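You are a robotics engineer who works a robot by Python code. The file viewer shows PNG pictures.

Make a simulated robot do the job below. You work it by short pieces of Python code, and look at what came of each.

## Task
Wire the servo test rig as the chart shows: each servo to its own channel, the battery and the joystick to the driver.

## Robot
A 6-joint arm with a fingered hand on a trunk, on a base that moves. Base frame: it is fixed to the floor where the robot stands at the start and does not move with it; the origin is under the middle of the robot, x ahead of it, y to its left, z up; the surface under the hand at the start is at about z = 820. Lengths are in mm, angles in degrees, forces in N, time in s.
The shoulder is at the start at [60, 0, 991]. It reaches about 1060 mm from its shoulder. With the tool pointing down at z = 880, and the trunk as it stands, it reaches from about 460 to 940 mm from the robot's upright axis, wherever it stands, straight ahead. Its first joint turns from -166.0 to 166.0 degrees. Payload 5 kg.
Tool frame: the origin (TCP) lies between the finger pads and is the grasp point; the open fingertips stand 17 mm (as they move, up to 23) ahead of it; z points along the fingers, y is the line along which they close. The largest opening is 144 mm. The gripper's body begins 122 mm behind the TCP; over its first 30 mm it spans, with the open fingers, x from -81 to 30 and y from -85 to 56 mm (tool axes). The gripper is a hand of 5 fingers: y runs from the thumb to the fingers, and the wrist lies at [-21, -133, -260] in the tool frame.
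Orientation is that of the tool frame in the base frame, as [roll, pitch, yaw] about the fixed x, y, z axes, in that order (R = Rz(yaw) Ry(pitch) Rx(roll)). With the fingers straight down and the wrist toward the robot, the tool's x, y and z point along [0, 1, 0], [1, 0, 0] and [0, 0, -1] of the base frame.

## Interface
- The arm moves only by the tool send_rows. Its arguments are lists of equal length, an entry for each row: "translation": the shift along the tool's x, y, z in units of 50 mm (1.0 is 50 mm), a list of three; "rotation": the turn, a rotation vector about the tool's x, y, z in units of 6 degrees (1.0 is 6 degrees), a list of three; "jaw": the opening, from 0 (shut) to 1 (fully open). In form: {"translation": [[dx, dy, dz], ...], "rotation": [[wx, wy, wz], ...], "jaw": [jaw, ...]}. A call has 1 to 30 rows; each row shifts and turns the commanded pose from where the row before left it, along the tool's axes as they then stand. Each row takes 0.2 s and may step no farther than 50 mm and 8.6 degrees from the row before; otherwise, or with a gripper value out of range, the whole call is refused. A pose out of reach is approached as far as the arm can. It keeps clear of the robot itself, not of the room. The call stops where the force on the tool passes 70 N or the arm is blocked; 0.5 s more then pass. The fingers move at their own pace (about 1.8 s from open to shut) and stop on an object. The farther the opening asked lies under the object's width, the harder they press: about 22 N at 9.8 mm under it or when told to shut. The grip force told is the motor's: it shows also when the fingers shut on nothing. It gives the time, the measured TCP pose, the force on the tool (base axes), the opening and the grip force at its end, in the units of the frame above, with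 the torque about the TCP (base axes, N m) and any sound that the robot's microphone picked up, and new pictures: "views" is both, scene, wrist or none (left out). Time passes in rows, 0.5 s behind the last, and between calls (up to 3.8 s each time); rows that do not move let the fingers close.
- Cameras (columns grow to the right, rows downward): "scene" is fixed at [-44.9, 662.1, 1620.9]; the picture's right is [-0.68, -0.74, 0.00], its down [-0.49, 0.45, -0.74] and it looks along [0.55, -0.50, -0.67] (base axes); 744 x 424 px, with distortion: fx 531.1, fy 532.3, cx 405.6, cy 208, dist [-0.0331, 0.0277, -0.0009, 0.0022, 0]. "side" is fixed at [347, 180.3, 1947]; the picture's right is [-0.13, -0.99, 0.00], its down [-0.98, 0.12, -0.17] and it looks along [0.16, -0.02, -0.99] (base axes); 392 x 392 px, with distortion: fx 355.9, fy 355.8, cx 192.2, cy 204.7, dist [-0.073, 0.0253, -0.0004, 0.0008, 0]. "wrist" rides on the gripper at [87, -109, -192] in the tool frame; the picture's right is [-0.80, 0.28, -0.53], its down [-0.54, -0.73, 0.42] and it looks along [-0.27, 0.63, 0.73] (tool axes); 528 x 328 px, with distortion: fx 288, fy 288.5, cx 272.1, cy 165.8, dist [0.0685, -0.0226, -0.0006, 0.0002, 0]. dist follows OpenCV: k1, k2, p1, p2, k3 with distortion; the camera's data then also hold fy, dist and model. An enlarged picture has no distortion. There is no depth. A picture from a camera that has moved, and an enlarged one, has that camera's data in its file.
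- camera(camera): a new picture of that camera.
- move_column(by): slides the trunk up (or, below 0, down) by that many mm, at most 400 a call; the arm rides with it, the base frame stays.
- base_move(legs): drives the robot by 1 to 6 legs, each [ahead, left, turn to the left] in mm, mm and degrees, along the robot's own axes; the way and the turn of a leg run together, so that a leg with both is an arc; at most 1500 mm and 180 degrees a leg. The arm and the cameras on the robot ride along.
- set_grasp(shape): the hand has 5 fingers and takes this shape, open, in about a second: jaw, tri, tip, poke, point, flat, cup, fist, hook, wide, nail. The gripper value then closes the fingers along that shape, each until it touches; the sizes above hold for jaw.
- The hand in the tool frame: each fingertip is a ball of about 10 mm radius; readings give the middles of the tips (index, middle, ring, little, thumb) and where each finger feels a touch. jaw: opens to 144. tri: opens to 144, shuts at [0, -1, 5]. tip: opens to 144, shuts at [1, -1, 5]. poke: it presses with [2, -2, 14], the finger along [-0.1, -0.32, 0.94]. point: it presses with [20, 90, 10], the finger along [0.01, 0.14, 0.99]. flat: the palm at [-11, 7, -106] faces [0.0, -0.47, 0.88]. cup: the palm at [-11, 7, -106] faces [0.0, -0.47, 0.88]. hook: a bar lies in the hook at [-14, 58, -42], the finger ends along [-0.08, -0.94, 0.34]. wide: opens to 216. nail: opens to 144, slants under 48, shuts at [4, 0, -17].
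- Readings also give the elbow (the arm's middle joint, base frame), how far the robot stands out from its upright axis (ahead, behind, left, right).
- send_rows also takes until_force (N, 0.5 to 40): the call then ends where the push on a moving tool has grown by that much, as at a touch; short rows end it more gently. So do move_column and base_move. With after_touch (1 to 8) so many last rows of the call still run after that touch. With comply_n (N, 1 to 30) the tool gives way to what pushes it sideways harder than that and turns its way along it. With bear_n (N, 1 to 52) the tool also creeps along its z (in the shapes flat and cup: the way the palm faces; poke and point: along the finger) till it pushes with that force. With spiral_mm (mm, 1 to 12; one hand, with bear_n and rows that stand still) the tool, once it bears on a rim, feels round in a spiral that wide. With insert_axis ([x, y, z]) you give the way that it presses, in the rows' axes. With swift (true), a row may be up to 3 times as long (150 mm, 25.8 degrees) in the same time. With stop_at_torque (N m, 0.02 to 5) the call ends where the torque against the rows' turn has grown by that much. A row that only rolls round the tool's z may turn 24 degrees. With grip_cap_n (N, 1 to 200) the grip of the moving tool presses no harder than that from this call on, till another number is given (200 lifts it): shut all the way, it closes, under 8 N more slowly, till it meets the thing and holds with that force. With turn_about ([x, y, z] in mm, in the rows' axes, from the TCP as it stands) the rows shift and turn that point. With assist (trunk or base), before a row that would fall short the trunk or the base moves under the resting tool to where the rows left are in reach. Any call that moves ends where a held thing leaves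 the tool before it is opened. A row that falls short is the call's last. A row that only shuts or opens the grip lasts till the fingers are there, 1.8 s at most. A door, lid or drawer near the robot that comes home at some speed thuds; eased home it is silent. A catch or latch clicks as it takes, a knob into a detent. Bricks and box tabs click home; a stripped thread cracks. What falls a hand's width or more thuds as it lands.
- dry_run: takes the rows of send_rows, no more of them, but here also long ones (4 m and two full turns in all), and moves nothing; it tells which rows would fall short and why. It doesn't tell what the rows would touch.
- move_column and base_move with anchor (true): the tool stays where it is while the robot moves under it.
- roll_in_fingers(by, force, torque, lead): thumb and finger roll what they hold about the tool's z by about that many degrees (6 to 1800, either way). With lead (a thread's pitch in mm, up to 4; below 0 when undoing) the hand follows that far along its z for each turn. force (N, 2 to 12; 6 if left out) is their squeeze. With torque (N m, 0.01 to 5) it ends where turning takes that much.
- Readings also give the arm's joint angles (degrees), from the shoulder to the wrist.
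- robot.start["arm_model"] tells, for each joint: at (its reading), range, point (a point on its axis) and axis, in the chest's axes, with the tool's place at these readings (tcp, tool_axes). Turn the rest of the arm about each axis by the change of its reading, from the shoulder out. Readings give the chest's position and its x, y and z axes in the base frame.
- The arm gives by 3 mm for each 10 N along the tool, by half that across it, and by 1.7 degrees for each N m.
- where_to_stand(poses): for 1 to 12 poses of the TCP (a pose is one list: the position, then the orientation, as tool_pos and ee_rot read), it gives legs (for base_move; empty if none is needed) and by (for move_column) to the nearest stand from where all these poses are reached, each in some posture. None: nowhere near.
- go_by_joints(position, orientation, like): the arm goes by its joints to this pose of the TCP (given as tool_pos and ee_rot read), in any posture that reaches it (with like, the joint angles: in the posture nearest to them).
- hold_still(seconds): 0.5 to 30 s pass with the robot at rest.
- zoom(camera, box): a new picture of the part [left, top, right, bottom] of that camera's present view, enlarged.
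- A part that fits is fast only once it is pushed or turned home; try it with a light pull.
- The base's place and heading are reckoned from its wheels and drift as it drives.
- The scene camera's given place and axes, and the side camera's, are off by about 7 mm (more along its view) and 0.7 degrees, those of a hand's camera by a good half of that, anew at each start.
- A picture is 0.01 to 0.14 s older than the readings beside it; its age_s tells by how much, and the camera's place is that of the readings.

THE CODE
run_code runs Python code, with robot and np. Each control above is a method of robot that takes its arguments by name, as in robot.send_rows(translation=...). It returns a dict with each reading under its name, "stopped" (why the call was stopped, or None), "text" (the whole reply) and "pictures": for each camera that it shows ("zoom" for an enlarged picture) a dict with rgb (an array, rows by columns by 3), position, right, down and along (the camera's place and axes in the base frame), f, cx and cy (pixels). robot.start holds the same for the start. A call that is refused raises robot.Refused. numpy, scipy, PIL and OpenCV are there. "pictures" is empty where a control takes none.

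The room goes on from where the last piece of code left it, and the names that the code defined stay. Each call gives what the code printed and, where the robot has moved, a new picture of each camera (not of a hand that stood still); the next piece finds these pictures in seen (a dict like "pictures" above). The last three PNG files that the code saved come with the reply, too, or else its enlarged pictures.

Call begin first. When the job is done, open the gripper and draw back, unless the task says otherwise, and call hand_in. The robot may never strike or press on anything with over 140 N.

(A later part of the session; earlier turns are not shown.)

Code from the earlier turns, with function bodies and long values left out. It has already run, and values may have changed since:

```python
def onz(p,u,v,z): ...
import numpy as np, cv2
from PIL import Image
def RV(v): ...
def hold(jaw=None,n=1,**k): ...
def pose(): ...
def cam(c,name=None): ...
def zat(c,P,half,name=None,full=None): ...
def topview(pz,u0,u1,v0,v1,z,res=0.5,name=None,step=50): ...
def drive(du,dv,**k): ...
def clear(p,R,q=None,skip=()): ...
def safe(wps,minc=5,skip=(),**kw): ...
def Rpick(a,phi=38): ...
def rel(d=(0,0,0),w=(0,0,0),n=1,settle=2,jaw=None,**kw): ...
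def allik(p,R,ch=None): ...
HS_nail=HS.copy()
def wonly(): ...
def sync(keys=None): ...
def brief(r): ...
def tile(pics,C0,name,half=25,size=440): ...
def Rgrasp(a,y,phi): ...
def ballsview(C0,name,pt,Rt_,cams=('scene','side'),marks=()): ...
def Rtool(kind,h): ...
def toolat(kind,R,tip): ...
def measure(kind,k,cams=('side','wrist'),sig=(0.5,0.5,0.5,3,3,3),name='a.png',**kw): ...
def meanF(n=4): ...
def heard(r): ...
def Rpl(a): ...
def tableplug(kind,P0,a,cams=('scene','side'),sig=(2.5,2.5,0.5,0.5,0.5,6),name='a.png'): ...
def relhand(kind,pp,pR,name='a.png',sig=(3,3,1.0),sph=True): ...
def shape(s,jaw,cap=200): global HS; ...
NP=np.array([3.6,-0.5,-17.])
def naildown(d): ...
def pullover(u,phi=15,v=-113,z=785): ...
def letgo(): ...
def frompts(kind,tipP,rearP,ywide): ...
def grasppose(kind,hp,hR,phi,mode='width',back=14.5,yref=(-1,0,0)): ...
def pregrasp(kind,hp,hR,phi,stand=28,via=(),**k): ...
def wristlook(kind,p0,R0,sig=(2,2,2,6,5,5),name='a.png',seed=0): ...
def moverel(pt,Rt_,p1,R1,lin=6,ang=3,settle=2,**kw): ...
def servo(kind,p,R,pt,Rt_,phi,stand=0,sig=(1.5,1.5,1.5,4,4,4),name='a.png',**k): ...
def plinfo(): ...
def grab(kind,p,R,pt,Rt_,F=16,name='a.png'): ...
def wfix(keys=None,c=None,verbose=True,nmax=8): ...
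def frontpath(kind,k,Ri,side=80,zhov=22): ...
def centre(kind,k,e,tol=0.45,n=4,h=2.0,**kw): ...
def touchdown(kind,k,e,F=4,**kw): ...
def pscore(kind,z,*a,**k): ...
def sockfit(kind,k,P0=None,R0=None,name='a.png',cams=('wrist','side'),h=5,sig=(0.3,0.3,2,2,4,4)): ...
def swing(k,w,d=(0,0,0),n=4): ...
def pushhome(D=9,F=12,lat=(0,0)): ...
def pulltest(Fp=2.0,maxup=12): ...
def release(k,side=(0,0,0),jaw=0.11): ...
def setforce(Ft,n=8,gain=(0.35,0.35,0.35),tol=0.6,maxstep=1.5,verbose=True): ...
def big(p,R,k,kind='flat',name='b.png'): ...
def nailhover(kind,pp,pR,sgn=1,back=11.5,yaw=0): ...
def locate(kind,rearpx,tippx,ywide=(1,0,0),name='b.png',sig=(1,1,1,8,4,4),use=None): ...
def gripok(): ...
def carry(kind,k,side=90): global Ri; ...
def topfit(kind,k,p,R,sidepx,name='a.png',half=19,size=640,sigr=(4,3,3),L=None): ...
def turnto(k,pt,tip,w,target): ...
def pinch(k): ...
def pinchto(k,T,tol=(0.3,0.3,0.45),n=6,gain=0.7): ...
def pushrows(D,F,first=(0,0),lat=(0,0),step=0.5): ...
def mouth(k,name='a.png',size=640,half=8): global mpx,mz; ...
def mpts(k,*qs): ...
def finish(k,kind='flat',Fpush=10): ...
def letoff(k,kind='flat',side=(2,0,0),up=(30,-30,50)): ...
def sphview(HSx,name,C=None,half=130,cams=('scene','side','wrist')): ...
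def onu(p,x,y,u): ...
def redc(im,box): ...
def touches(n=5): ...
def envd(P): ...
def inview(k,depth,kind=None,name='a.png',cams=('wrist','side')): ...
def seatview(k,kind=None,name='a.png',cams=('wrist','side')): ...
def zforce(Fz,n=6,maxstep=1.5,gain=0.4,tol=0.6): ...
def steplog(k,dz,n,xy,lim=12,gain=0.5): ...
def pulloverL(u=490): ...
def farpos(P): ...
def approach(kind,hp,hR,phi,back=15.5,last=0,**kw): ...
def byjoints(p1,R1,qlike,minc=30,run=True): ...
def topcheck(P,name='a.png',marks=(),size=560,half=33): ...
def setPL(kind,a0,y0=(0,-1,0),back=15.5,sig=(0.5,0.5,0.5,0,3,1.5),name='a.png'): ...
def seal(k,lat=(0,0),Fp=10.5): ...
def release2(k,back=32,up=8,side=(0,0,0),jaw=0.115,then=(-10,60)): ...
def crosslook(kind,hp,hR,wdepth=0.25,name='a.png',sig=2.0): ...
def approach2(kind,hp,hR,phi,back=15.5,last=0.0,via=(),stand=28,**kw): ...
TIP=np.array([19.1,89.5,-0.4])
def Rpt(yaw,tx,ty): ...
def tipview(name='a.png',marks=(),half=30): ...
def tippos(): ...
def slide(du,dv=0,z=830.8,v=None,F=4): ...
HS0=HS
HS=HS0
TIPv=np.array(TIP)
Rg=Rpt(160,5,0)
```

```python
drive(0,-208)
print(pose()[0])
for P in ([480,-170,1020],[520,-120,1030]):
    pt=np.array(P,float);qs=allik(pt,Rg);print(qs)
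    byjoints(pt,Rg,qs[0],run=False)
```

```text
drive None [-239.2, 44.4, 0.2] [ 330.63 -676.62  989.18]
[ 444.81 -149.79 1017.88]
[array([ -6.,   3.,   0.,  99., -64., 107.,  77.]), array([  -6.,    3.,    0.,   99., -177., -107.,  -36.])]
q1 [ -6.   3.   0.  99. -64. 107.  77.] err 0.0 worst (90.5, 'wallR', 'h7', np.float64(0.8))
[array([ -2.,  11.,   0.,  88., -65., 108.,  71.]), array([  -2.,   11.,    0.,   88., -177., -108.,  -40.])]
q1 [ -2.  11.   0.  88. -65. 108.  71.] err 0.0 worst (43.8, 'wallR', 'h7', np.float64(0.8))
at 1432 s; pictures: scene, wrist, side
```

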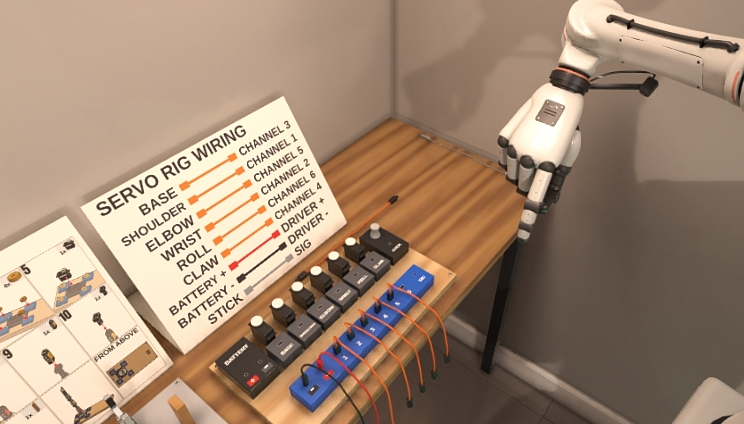

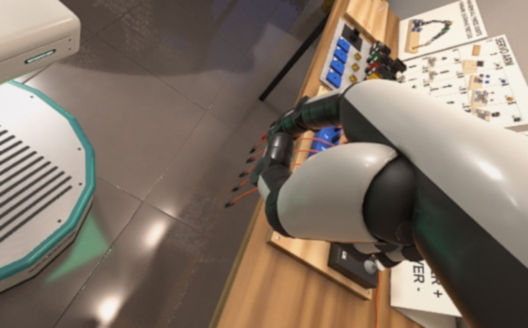

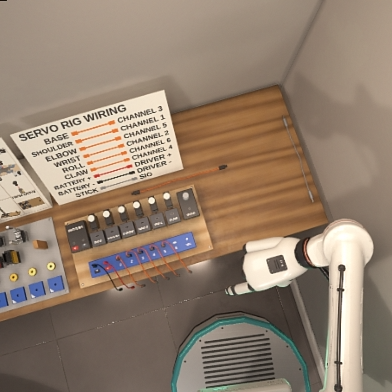

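```python
op,oR=tableplug('flat',(474,193),(1,0),name='a.png')
gp,gR=tableplug('round',(712,12),(0,-1),name='b.png')
pt=np.array([440,-170,1020.]);qs=allik(pt,Rg);r=byjoints(pt,Rg,qs[0],minc=60)
```

```text
plug [475.04 193.36 821.79] d [ 1.04  0.36 -1.01] hand off [0. 0. 0.] score 0.49 axis [ 1.   -0.02  0.01] wide [ 0.02  1.   -0.01]
plug [712.37  11.29 823.18] d [ 0.37 -0.71 -0.62] hand off [0. 0. 0.] score 0.34 axis [-0.01 -1.   -0.  ] wide [ 1.   -0.01 -0.  ]
q1 [-11.   3.   0. 100. -65. 110.  79.] err 0.0 worst (120.3, 'wallR', 'h34', np.float64(0.0))
t 1439.0 p [ 440.19 -169.9  1020.58] x [ 0.34  0.94 -0.  ] z [-0.08  0.03 -1.  ] F [-0.66 -0.29 -0.6 ] w 136.2 g 0.0 q [-10.7, 3.0, 0.0, 99.3, -65.3, 110.2, 78.7]
at 1439 s; pictures: scene, wrist, side, a.png, b.png
```

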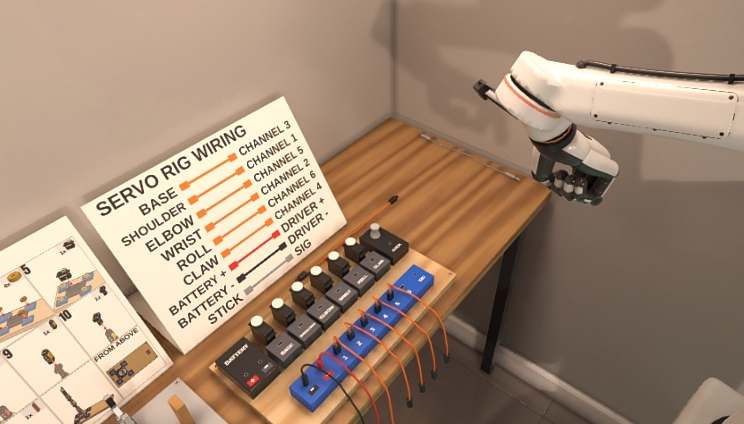

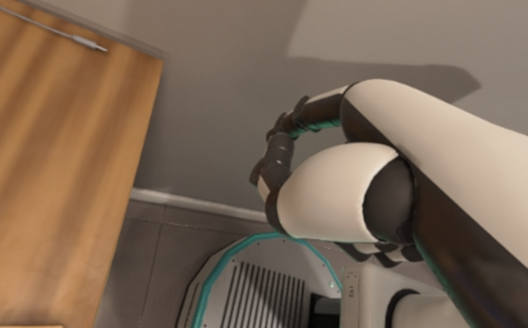

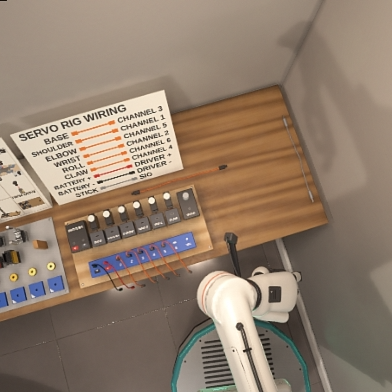

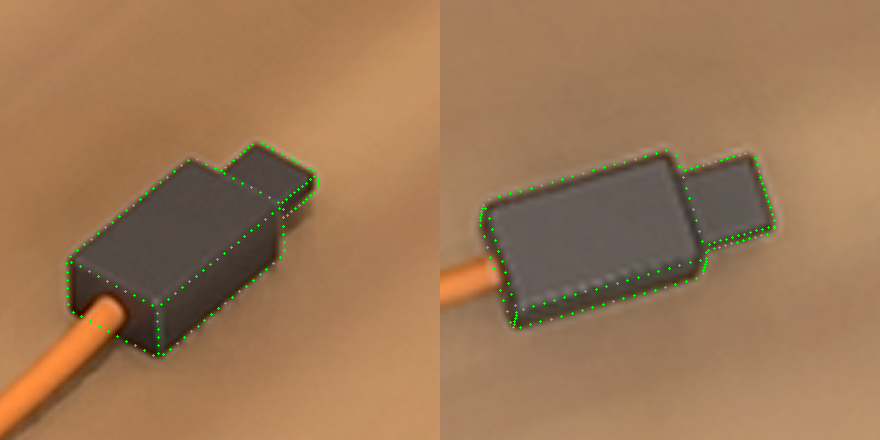

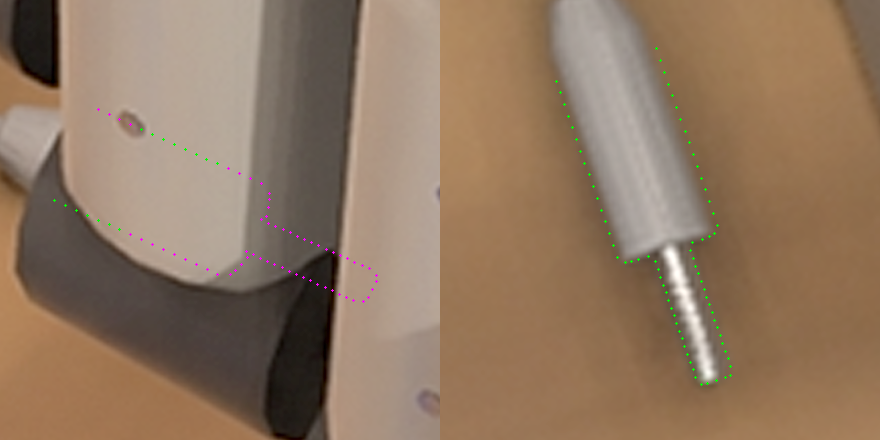

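```python
at=lambda P,R:(np.array(P,float)-R@TIPv,R)
r=safe([at([620,0,920],Rg),at([705,24,860],Rg)],lin=20)
tipview('a.png',marks=[(712.4,11.3,823.5),(712.4,37.8,823.5),(731,24,819.3)],half=50)
z=zat('wrist',np.array([712,20,830.]),45,'b.png')
```

```text
check: worst (30.0, 'table', 'h7', [615.0, 37.0, 867.0]) maxjstep 5.4 ikerr 0.0 qend [  4.  47.   0.  58. -62.  97.  73.] min|J6| 97.0
t 1443.2 p [615.15  35.19 869.18] x [0.34 0.94 0.  ] z [-0.08  0.03 -1.  ] F [ 0.26  0.36 -0.2 ] w 136.2 g 0.0 q [4.4, 46.4, 0.0, 57.8, -61.8, 97.2, 73.2] 
tip reading [706.14  24.02 860.69]
at 1443 s; pictures: scene, wrist, side, a.png, b.png
```

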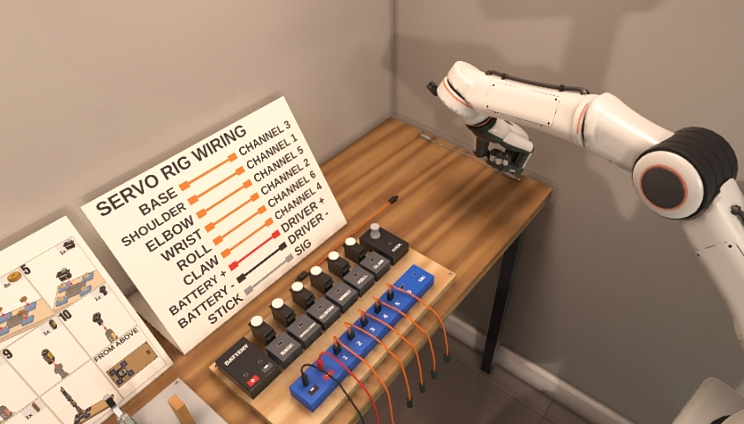

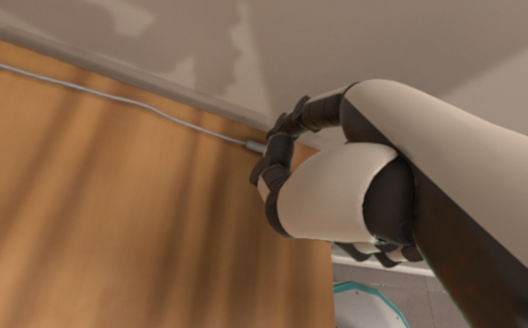

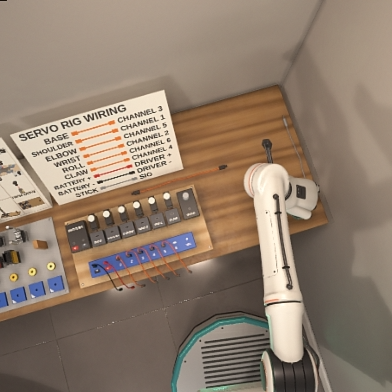

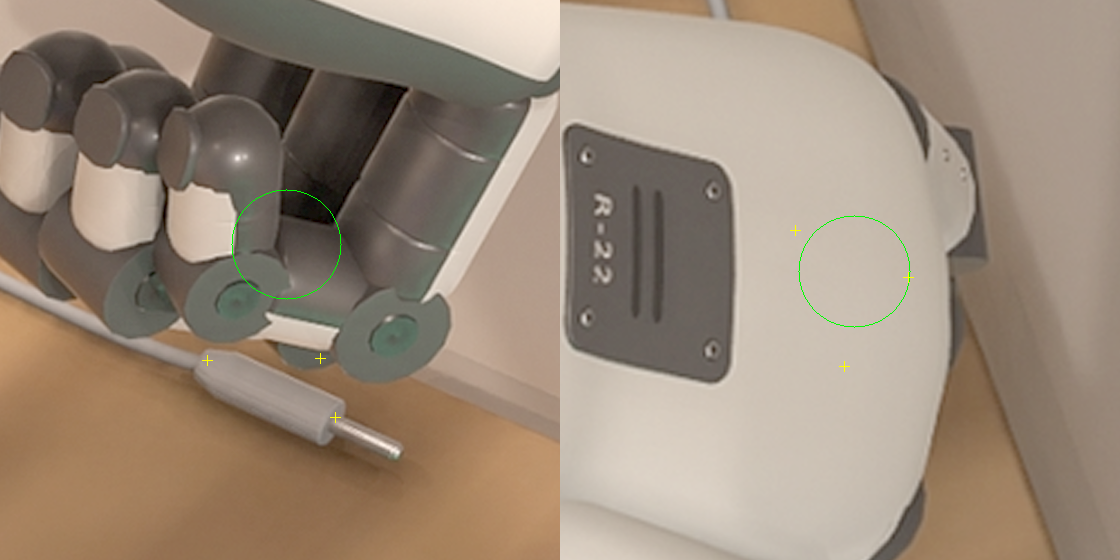

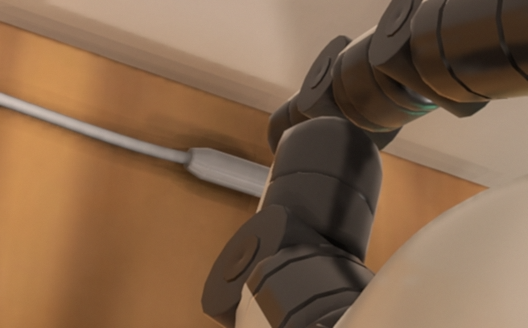

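```python
print('rear by wrist',onz(z,188,157,823.8))
T=tippos();r=rel([729-T[0],29-T[1],845-T[2]],n=10,settle=0,until_force=3);brief(r);print(tippos())
if not r['stopped']:
    r=rel([0,0,-20],n=20,settle=0,until_force=2);brief(r);print(tippos(),meanF(2),tippos())
z=zat('wrist',np.array([712,20,830.]),45,'b.png');tipview('a.png',marks=[(712.4,11.3,823.5),(712.4,37.8,823.5),(731,24,819.3)],half=50)
```

```text
rear by wrist [710.77  39.82 823.8 ]
z 851.4 p [637.14  39.28] F [ 0.2  -0.03 -1.2 ] w 136.2 g 0.1 touch None | None | []
[728.13  28.11 842.89]
z 834.0 p [636.48  38.99] F [ 0.25 -0.35  1.5 ] w 0.3 g 0.0 touch [[19.8, 90.2, 8.4], None, None, None, None] | stopped in row 19: the force on the tool changed by as much as was asked; the commanded pose now lies on the row's line, as far along as the tool got | []
[727.47  27.65 825.65] [-0.15  0.34  1.21] [727.57  27.65 826.08]
tip reading [727.57  27.65 826.08]
at 1451 s; pictures: scene, wrist, side, b.png, a.png
```

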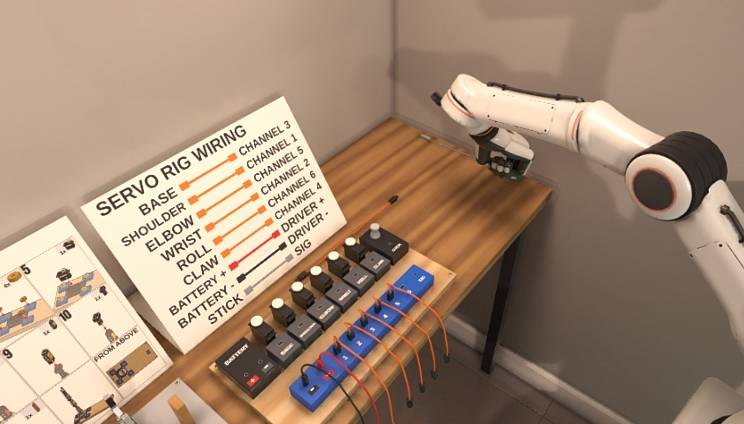

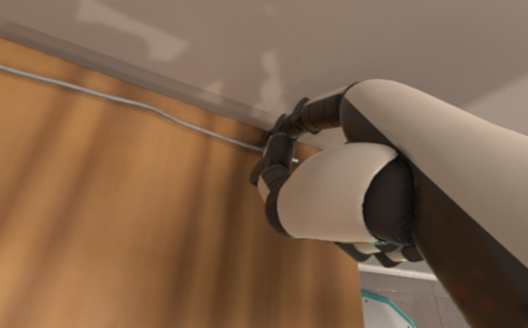

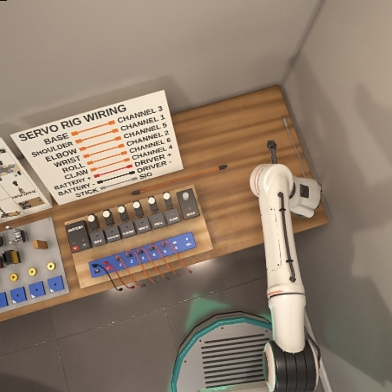

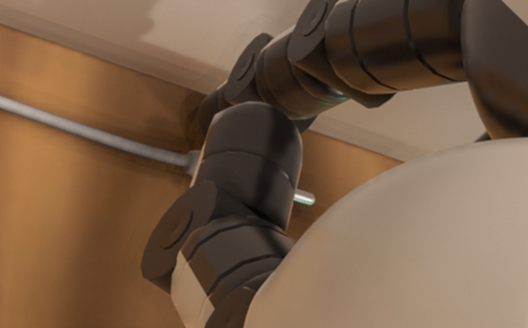

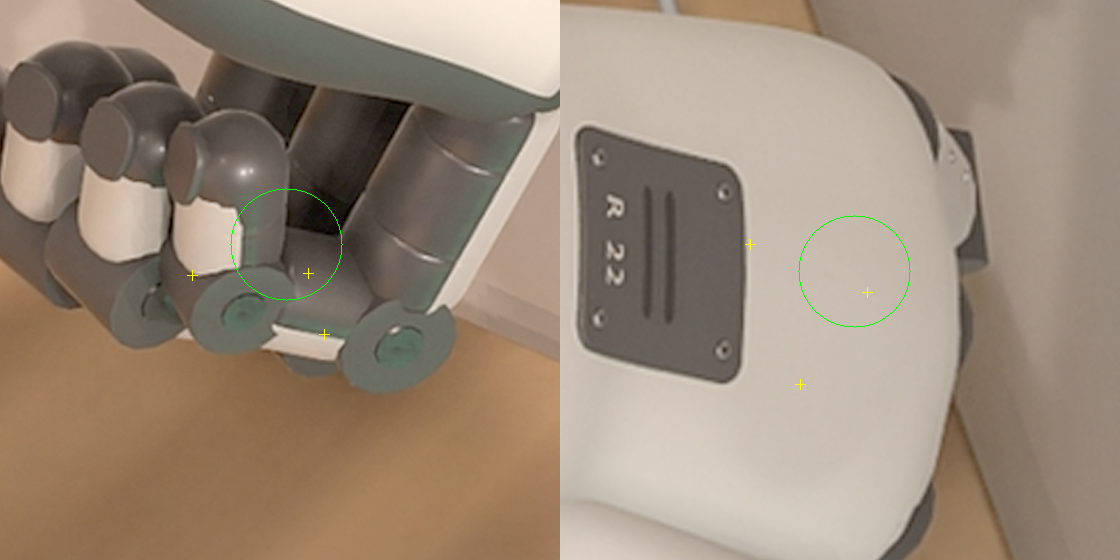

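```python
rel([0,0,2.2],n=1);print(tippos())
r=slide(-30,1,z=828.2);r=slide(-40,5,z=828.2)
z=zat('wrist',tippos(),60,'b.png')
```

```text
[728.33  29.03 828.34]
None [698.54  30.8  827.33] [-0.36  0.02  0.34]
None [658.44  35.35 827.83] [-0.01  0.01 -0.13]
at 1460 s; pictures: scene, wrist, side, b.png
```

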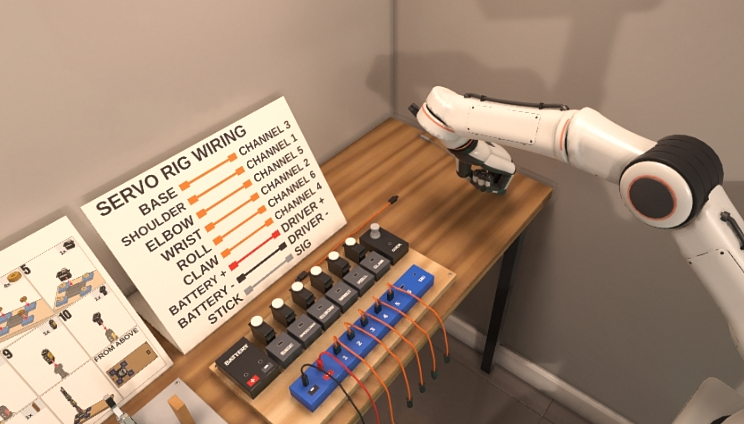

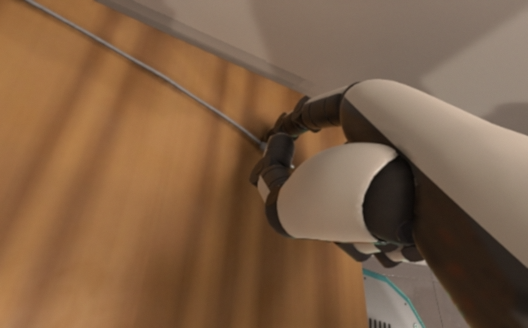

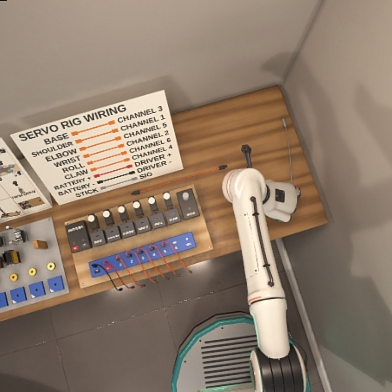

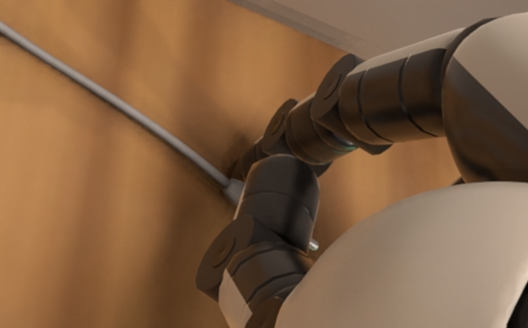

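```python
print('rear',onz(z,228,186,823.8),'tip',onz(z,316,247,823.8),'finger',tippos())
r=slide(-35,14,z=828.2);z=zat('wrist',tippos(),60,'a.png')
r=slide(-30,19,z=828.2);z=zat('wrist',tippos(),60,'b.png')
```

```text
rear [646.96  47.54 823.8 ] tip [633.12  10.02 823.8 ] finger [658.42  35.35 827.68]
None [624.19  49.96 829.43] [-0.14  0.45 -0.16]
None [594.42  68.19 829.73] [-0.07 -0.07  0.08]
at 1467 s; pictures: scene, wrist, side, a.png, b.png
```

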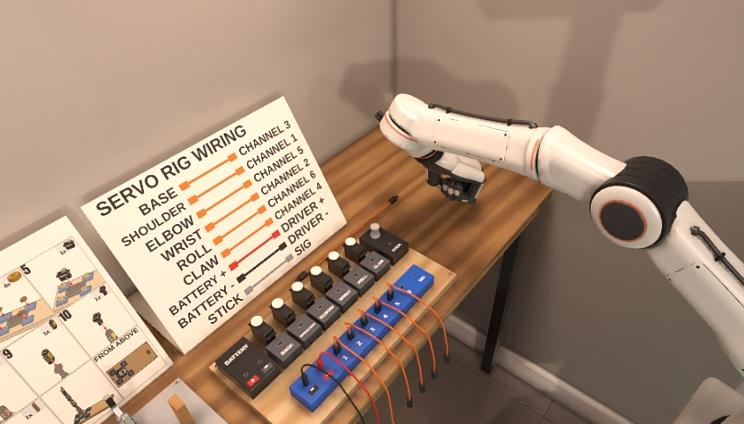

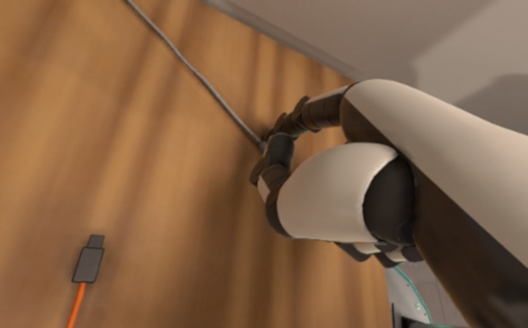

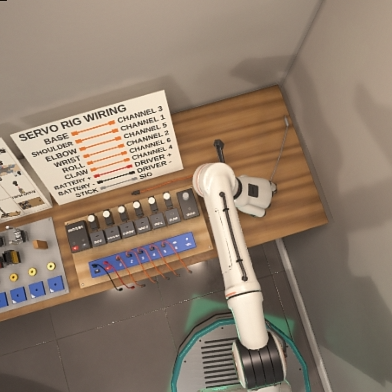

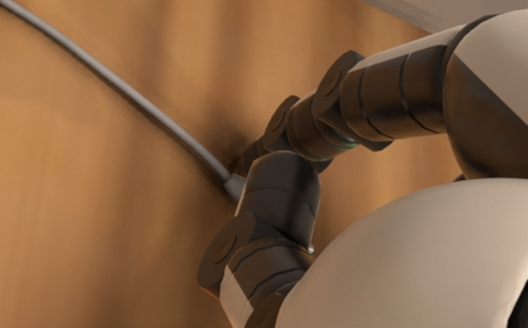

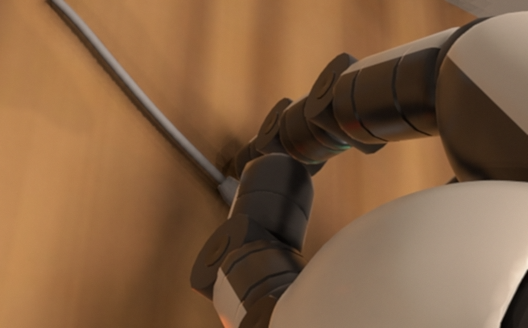

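```python
r=slide(-30,24,z=828.0)
rel([6,-6,3],n=1);rel([0,0,60],n=3)
shape('nail',0.16)
Rn0=Rpick([-1,0,0],0)
r=safe([(np.array([480,60,930.]),RV([0,0,-30])@Rn0)],lin=20)
print(sync())
s=cam('scene');d=cam('side')
a=topview(s,250,780,-100,330,822,res=0.8);b=topview(d,250,780,-100,330,822,res=0.8)
Image.fromarray(np.hstack([a,b])).save('b.png')
```

```text
None [564.08  92.79 827.88] [-0.18 -0.11  0.42]
check: worst (84.0, 'table', 'h0', [480.0, 93.0, 899.0]) maxjstep 9.4 ikerr 0.0 qend [  0.  21.   0.  91. -32.  41.  24.] min|J6| 41.0
t 1479.6 p [480.13  62.6  932.58] x [-0.86  0.51  0.01] z [-0.  0. -1.] F [-0.2   0.03 -0.4 ] w 24.1 g 0.1 q [0.1, 21.1, 0.0, 90.1, -32.0, 41.0, 24.1] 
wfix ['STICK'] of 1 [-1.    0.76  0.33  0.04  0.05  0.01]
true [480.5   62.07 930.81] minus reading [ 0.37 -0.53 -1.77] [-0.04  0.15  0.18]
1
at 1480 s; pictures: scene, wrist, side, b.png
```

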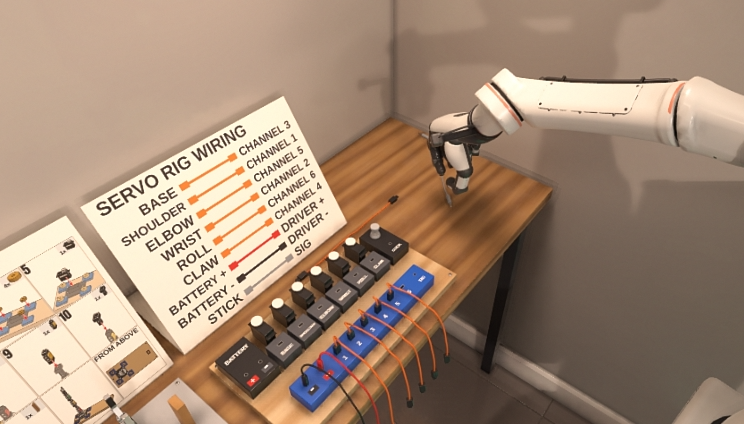

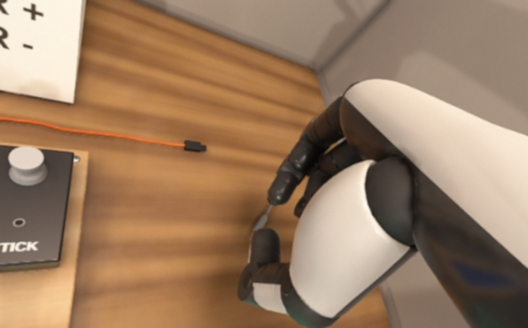

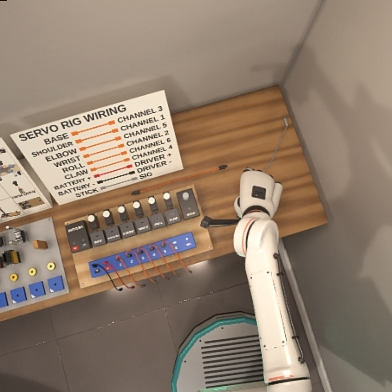

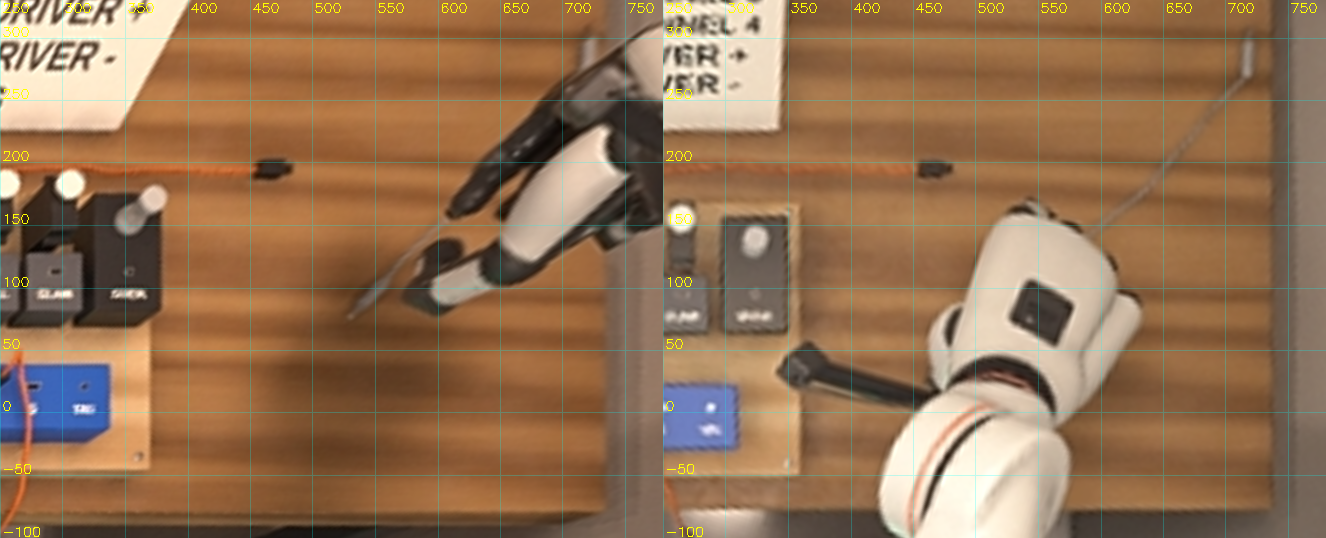

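```python
op[2]=822.8
d=nailhover('flat',op,oR,sgn=-1,back=11.5)
```

```text
check: worst (7.8, 'table', 'h10', [467.0, 194.0, 824.0]) maxjstep 8.2 ikerr 0.0 qend [  3.  50.   0.  60.   2.  39. -29.] min|J6| 37.0
t 1482.8 p [468.18 194.03 821.98] x [-1.    0.01  0.  ] z [-0.   -0.01 -1.  ] F [-0.12 -0.69 -0.8 ] w 24.1 g 0.1 q [2.9, 49.8, 0.0, 59.9, 1.8, 40.3, -29.9] 
plug [474.62 192.59 821.58] d [-0.42 -0.77 -1.22] hand off [0. 0. 0.] score 0.35 axis [ 1.   -0.02  0.  ] wide [ 0.02  1.   -0.01]
true tool [468.9  194.49 822.09] minus reading [0.72 0.46 0.11]
to go [-1.81 -0.63 -7.3 ]
at 1483 s; pictures: scene, wrist, side, a.png
```

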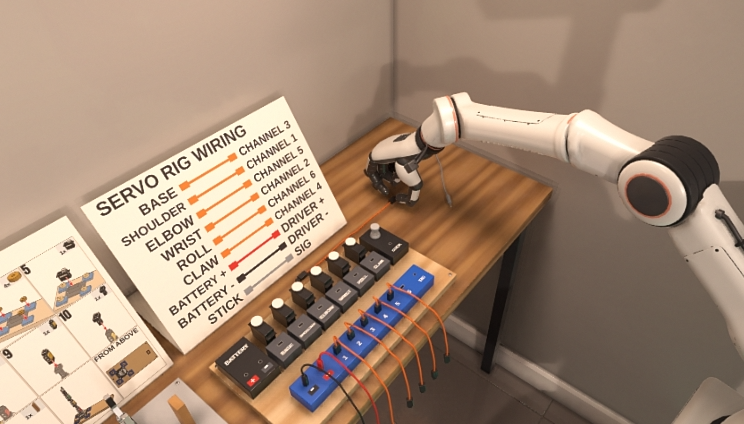

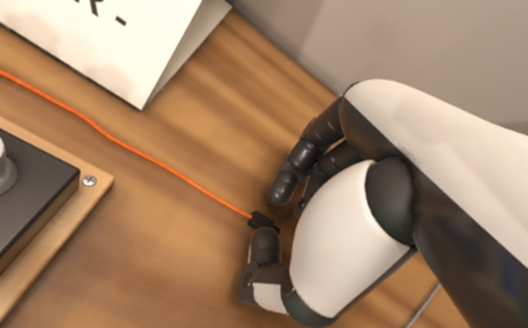

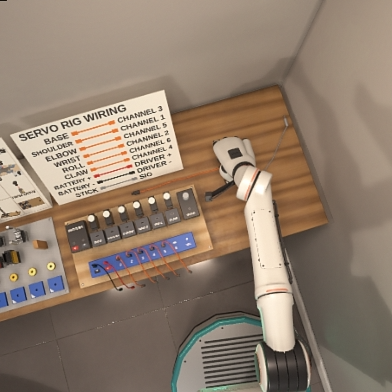

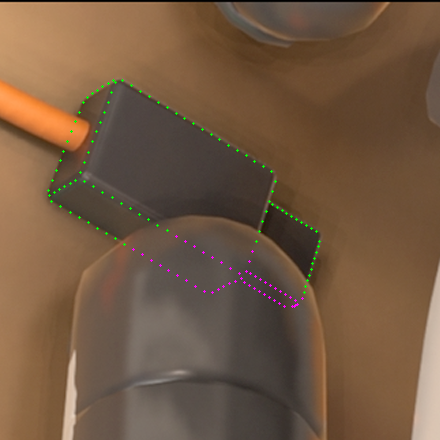

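```python
naildown(d);print(gripok());z=zat('wrist',pose()[0]+pose()[1]@np.array([3,0,-8]),30,'a.png')
```

```text
z 812.8 p [464.82 191.56] F [-0.68 -1.    1.7 ] w 23.1 g 0.1 touch [[8.9, 15.4, -4.8], None, None, None, None] | stopped in row 12: the force on the tool changed by as much as was asked; the commanded pose now lies on the row's line, as far along as the tool got | []
z 811.2 p [466.12 190.22] F [ 0.57 -0.2   2.9 ] w 6.9 g 5.4 touch [[5.1, 4.1, -12.2], None, None, None, [4.0, -7.9, -14.3]] | None | ['mean force: [0.22, -0.23, 1.97]']
z 824.2 p [466.56 189.24] F [-0.41  0.58  0.7 ] w 6.0 g 4.8 touch [[-1.2, 5.0, -8.5], None, None, None, [-1.5, -8.4, -7.7]] | None | ['mean force: [-0.4, -0.35, 0.56]']
True
at 1490 s; pictures: scene, wrist, side, a.png
```

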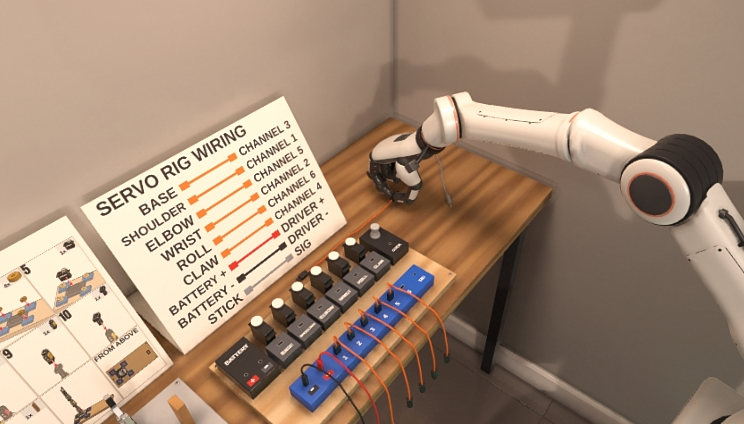

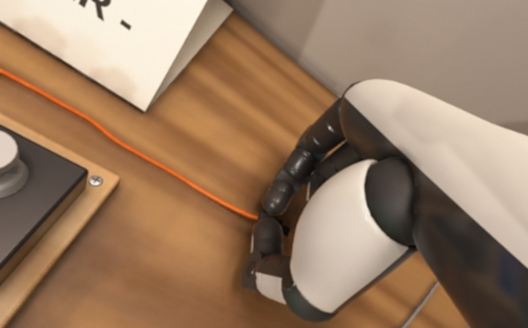

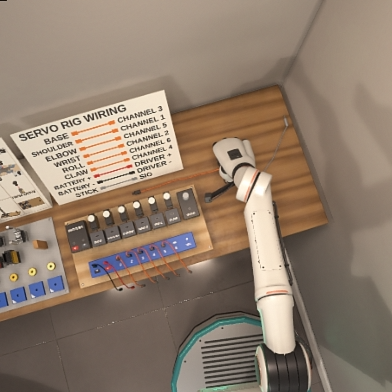

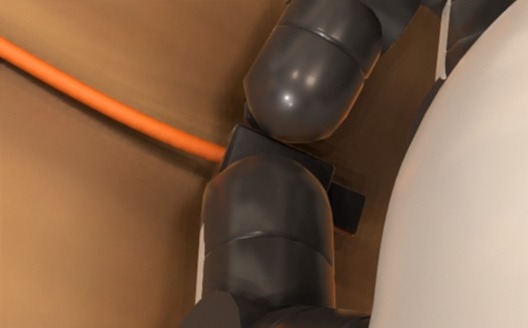

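```python
atn=lambda P,R:(np.array(P,float)-R@np.array([3,0,-8]),R)
Rm0=Rpick([-1,0,0],0)
r=safe([atn([540,197,845],Rm0),atn([585,197,950],Rm0)],lin=8)
print(gripok())
s=cam('scene');d=cam('side')
a=topview(s,150,780,-100,330,822,res=0.9);b=topview(d,150,780,-100,330,822,res=0.9)
Image.fromarray(np.hstack([a,b])).save('b.png')
```

```text
check: worst (11.6, 'table', 'h10', [486.0, 191.0, 827.0]) maxjstep 8.4 ikerr 0.0 qend [ 12.  60.   0.  25.  -5.  71. -45.] min|J6| 41.0
t 1495.2 p [586.97 199.6  944.58] x [-1.  0. -0.] z [ 0.  0. -1.] F [0.23 0.77 0.6 ] w 4.3 g 4.9 q [12.0, 61.9, 0.0, 21.6, -6.0, 72.9, -44.4] 
True
at 1495 s; pictures: scene, wrist, side, b.png
```

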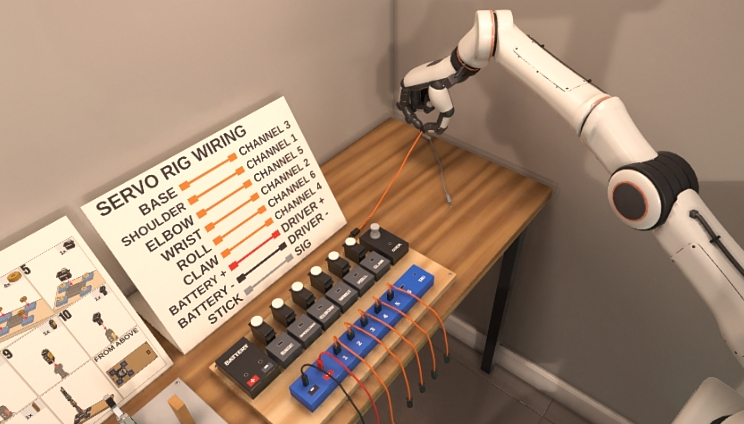

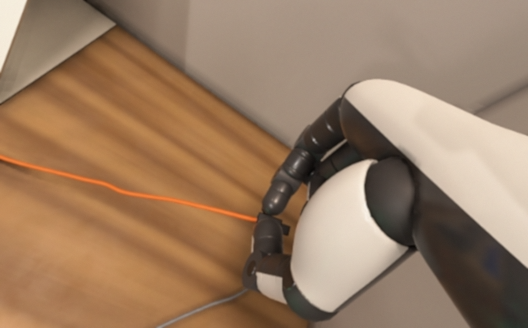

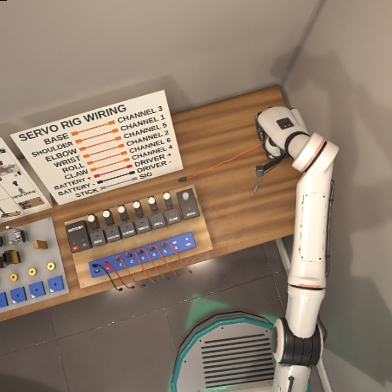

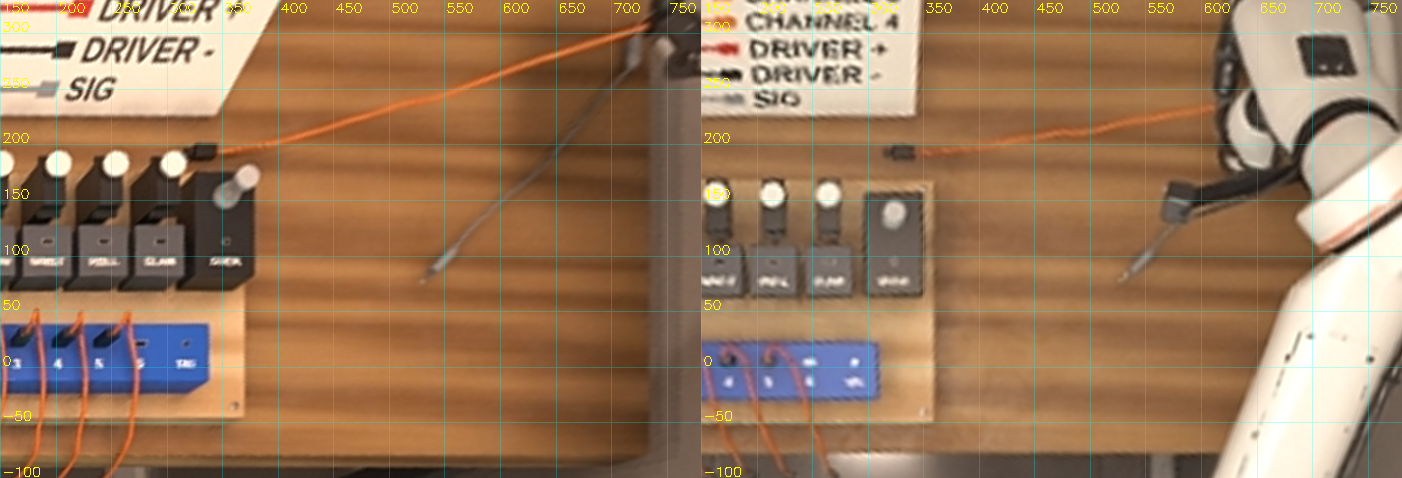

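```python
Rz=lambda a:RV([0,0,a])@Rm0
r=safe([atn([605,160,985],Rz(-10)),atn([570,90,975],Rz(-35)),atn([510,10,930],Rz(-65)),atn([478,-20,865],Rz(-85))],lin=10,ang=4)
print(gripok())
s=cam('scene');d=cam('side')
a=topview(s,150,780,-100,330,822,res=0.9);b=topview(d,150,780,-100,330,822,res=0.9)
Image.fromarray(np.hstack([a,b])).save('b.png');z=zat('wrist',pose()[0]+pose()[1]@np.array([3,0,-8]),30,'a.png')
```

```text
check: worst (41.0, 'table', 'h10', [478.0, -23.0, 857.0]) maxjstep 11.9 ikerr 0.0 qend [ -9.  25.   0.  95. -63.  74.  85.] min|J6| 49.0
t 1503.2 p [477.16 -26.25 855.18] x [-0.09  1.    0.  ] z [-0.  0. -1.] F [-0.02 -0.1  -0.1 ] w 4.4 g 4.6 q [-8.7, 25.2, 0.0, 95.4, -62.9, 73.8, 85.1] 
True
at 1503 s; pictures: scene, wrist, side, b.png, a.png
```

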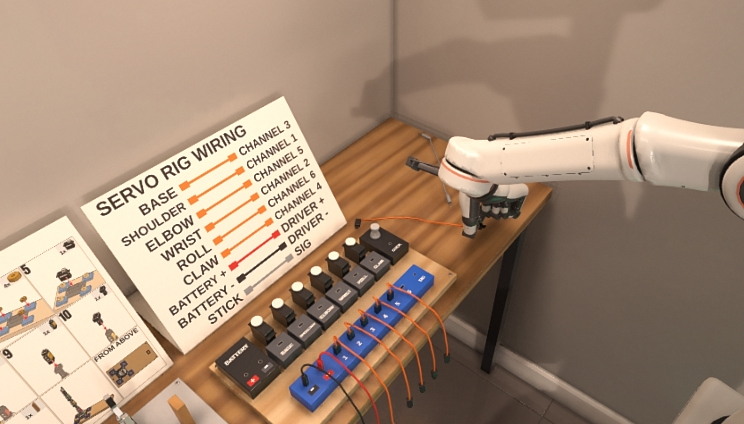

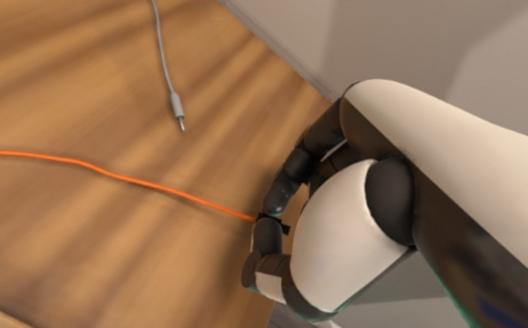

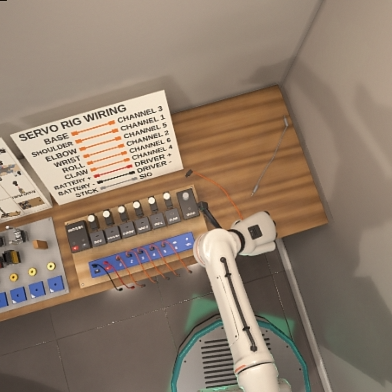

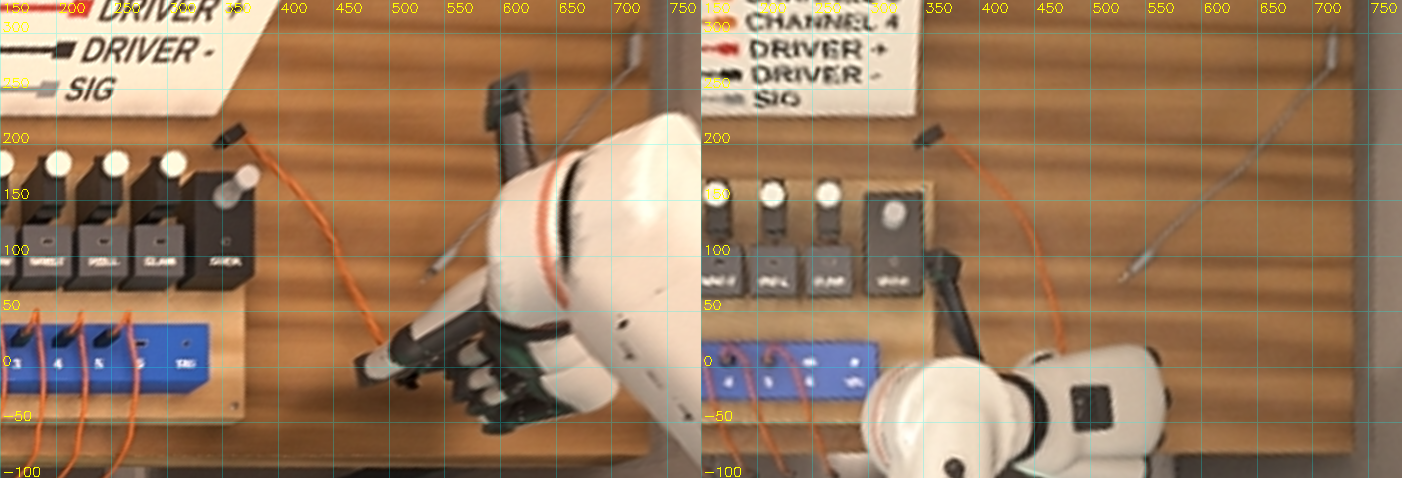

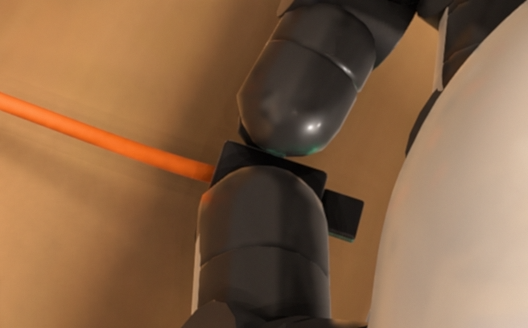

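```python
r=safe([atn([490,-35,836],Rz(-85))],lin=10,ang=4)
r=rel([0,0,-18],n=12,settle=0,until_force=2);brief(r)
hold(0.17,n=2);rel([0,0,40],n=4)
r=safe([(np.array([440,-170,1020.]),Rg)],lin=25)
Rn=Rpick([0,-1,0],0);pt=np.array([420,-150,1020.]);qs=allik(pt,Rn);print(qs)
r=byjoints(pt,Rn,qs[-1],minc=60)
s=cam('scene');d=cam('side')
a=topview(s,150,780,-100,330,822,res=0.9);b=topview(d,150,780,-100,330,822,res=0.9)
Image.fromarray(np.hstack([a,b])).save('b.png')
```

```text
check: worst (12.0, 'table', 'h10', [490.0, -38.0, 828.0]) maxjstep 2.5 ikerr 0.0 qend [ -7.  26.   0.  99. -63.  69.  89.] min|J6| 69.0
t 1504.6 p [490.31 -36.08 829.68] x [-0.09  1.    0.  ] z [-0.  0. -1.] F [-0.28  0.15 -0.1 ] w 4.4 g 5.0 q [-7.1, 25.7, 0.0, 98.8, -63.0, 69.2, 88.5] 
z 816.8 p [490.95 -35.28] F [ 1.08 -0.18  0.2 ] w 4.9 g 4.7 touch [[-0.3, 3.8, -8.0], None, None, None, [0.0, -8.1, -7.9]] | stopped in row 11: the force on the tool changed by as much as was asked; the commanded pose now lies on the row's line, as far along as the tool got | []
check: worst (59.7, 'table', 'h10', [484.0, -50.0, 875.0]) maxjstep 4.8 ikerr 0.0 qend [-11.   3.   0. 100. -65. 110.  79.] min|J6| 76.0
t 1512.6 p [ 442.67 -169.   1019.28] x [ 0.34  0.94 -0.  ] z [-0.09  0.03 -1.  ] F [ 0.57 -0.2  -0.2 ] w 24.7 g 0.1 q [-10.2, 3.1, 0.0, 99.1, -64.9, 109.8, 78.5] 
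[array([  14.,   14.,    0.,   87.,   -5.,  116., -154.]), array([  14.,   14.,    0.,   87., -108., -116.,  103.])]
q1 [  14.   14.    0.   87. -108. -116.  103.] err 0.0 worst (144.0, 'wallR', 'h37', np.float64(1.0))
t 1519.9 p [ 419.59 -149.58 1018.98] x [ 0. -1. -0.] z [-0.  0. -1.] F [-0.51 -0.62  0.5 ] w 24.7 g 0.0 q [14.2, 14.0, 0.0, 87.3, -107.6, -116.0, 102.9]
at 1520 s; pictures: scene, wrist, side, b.png
```

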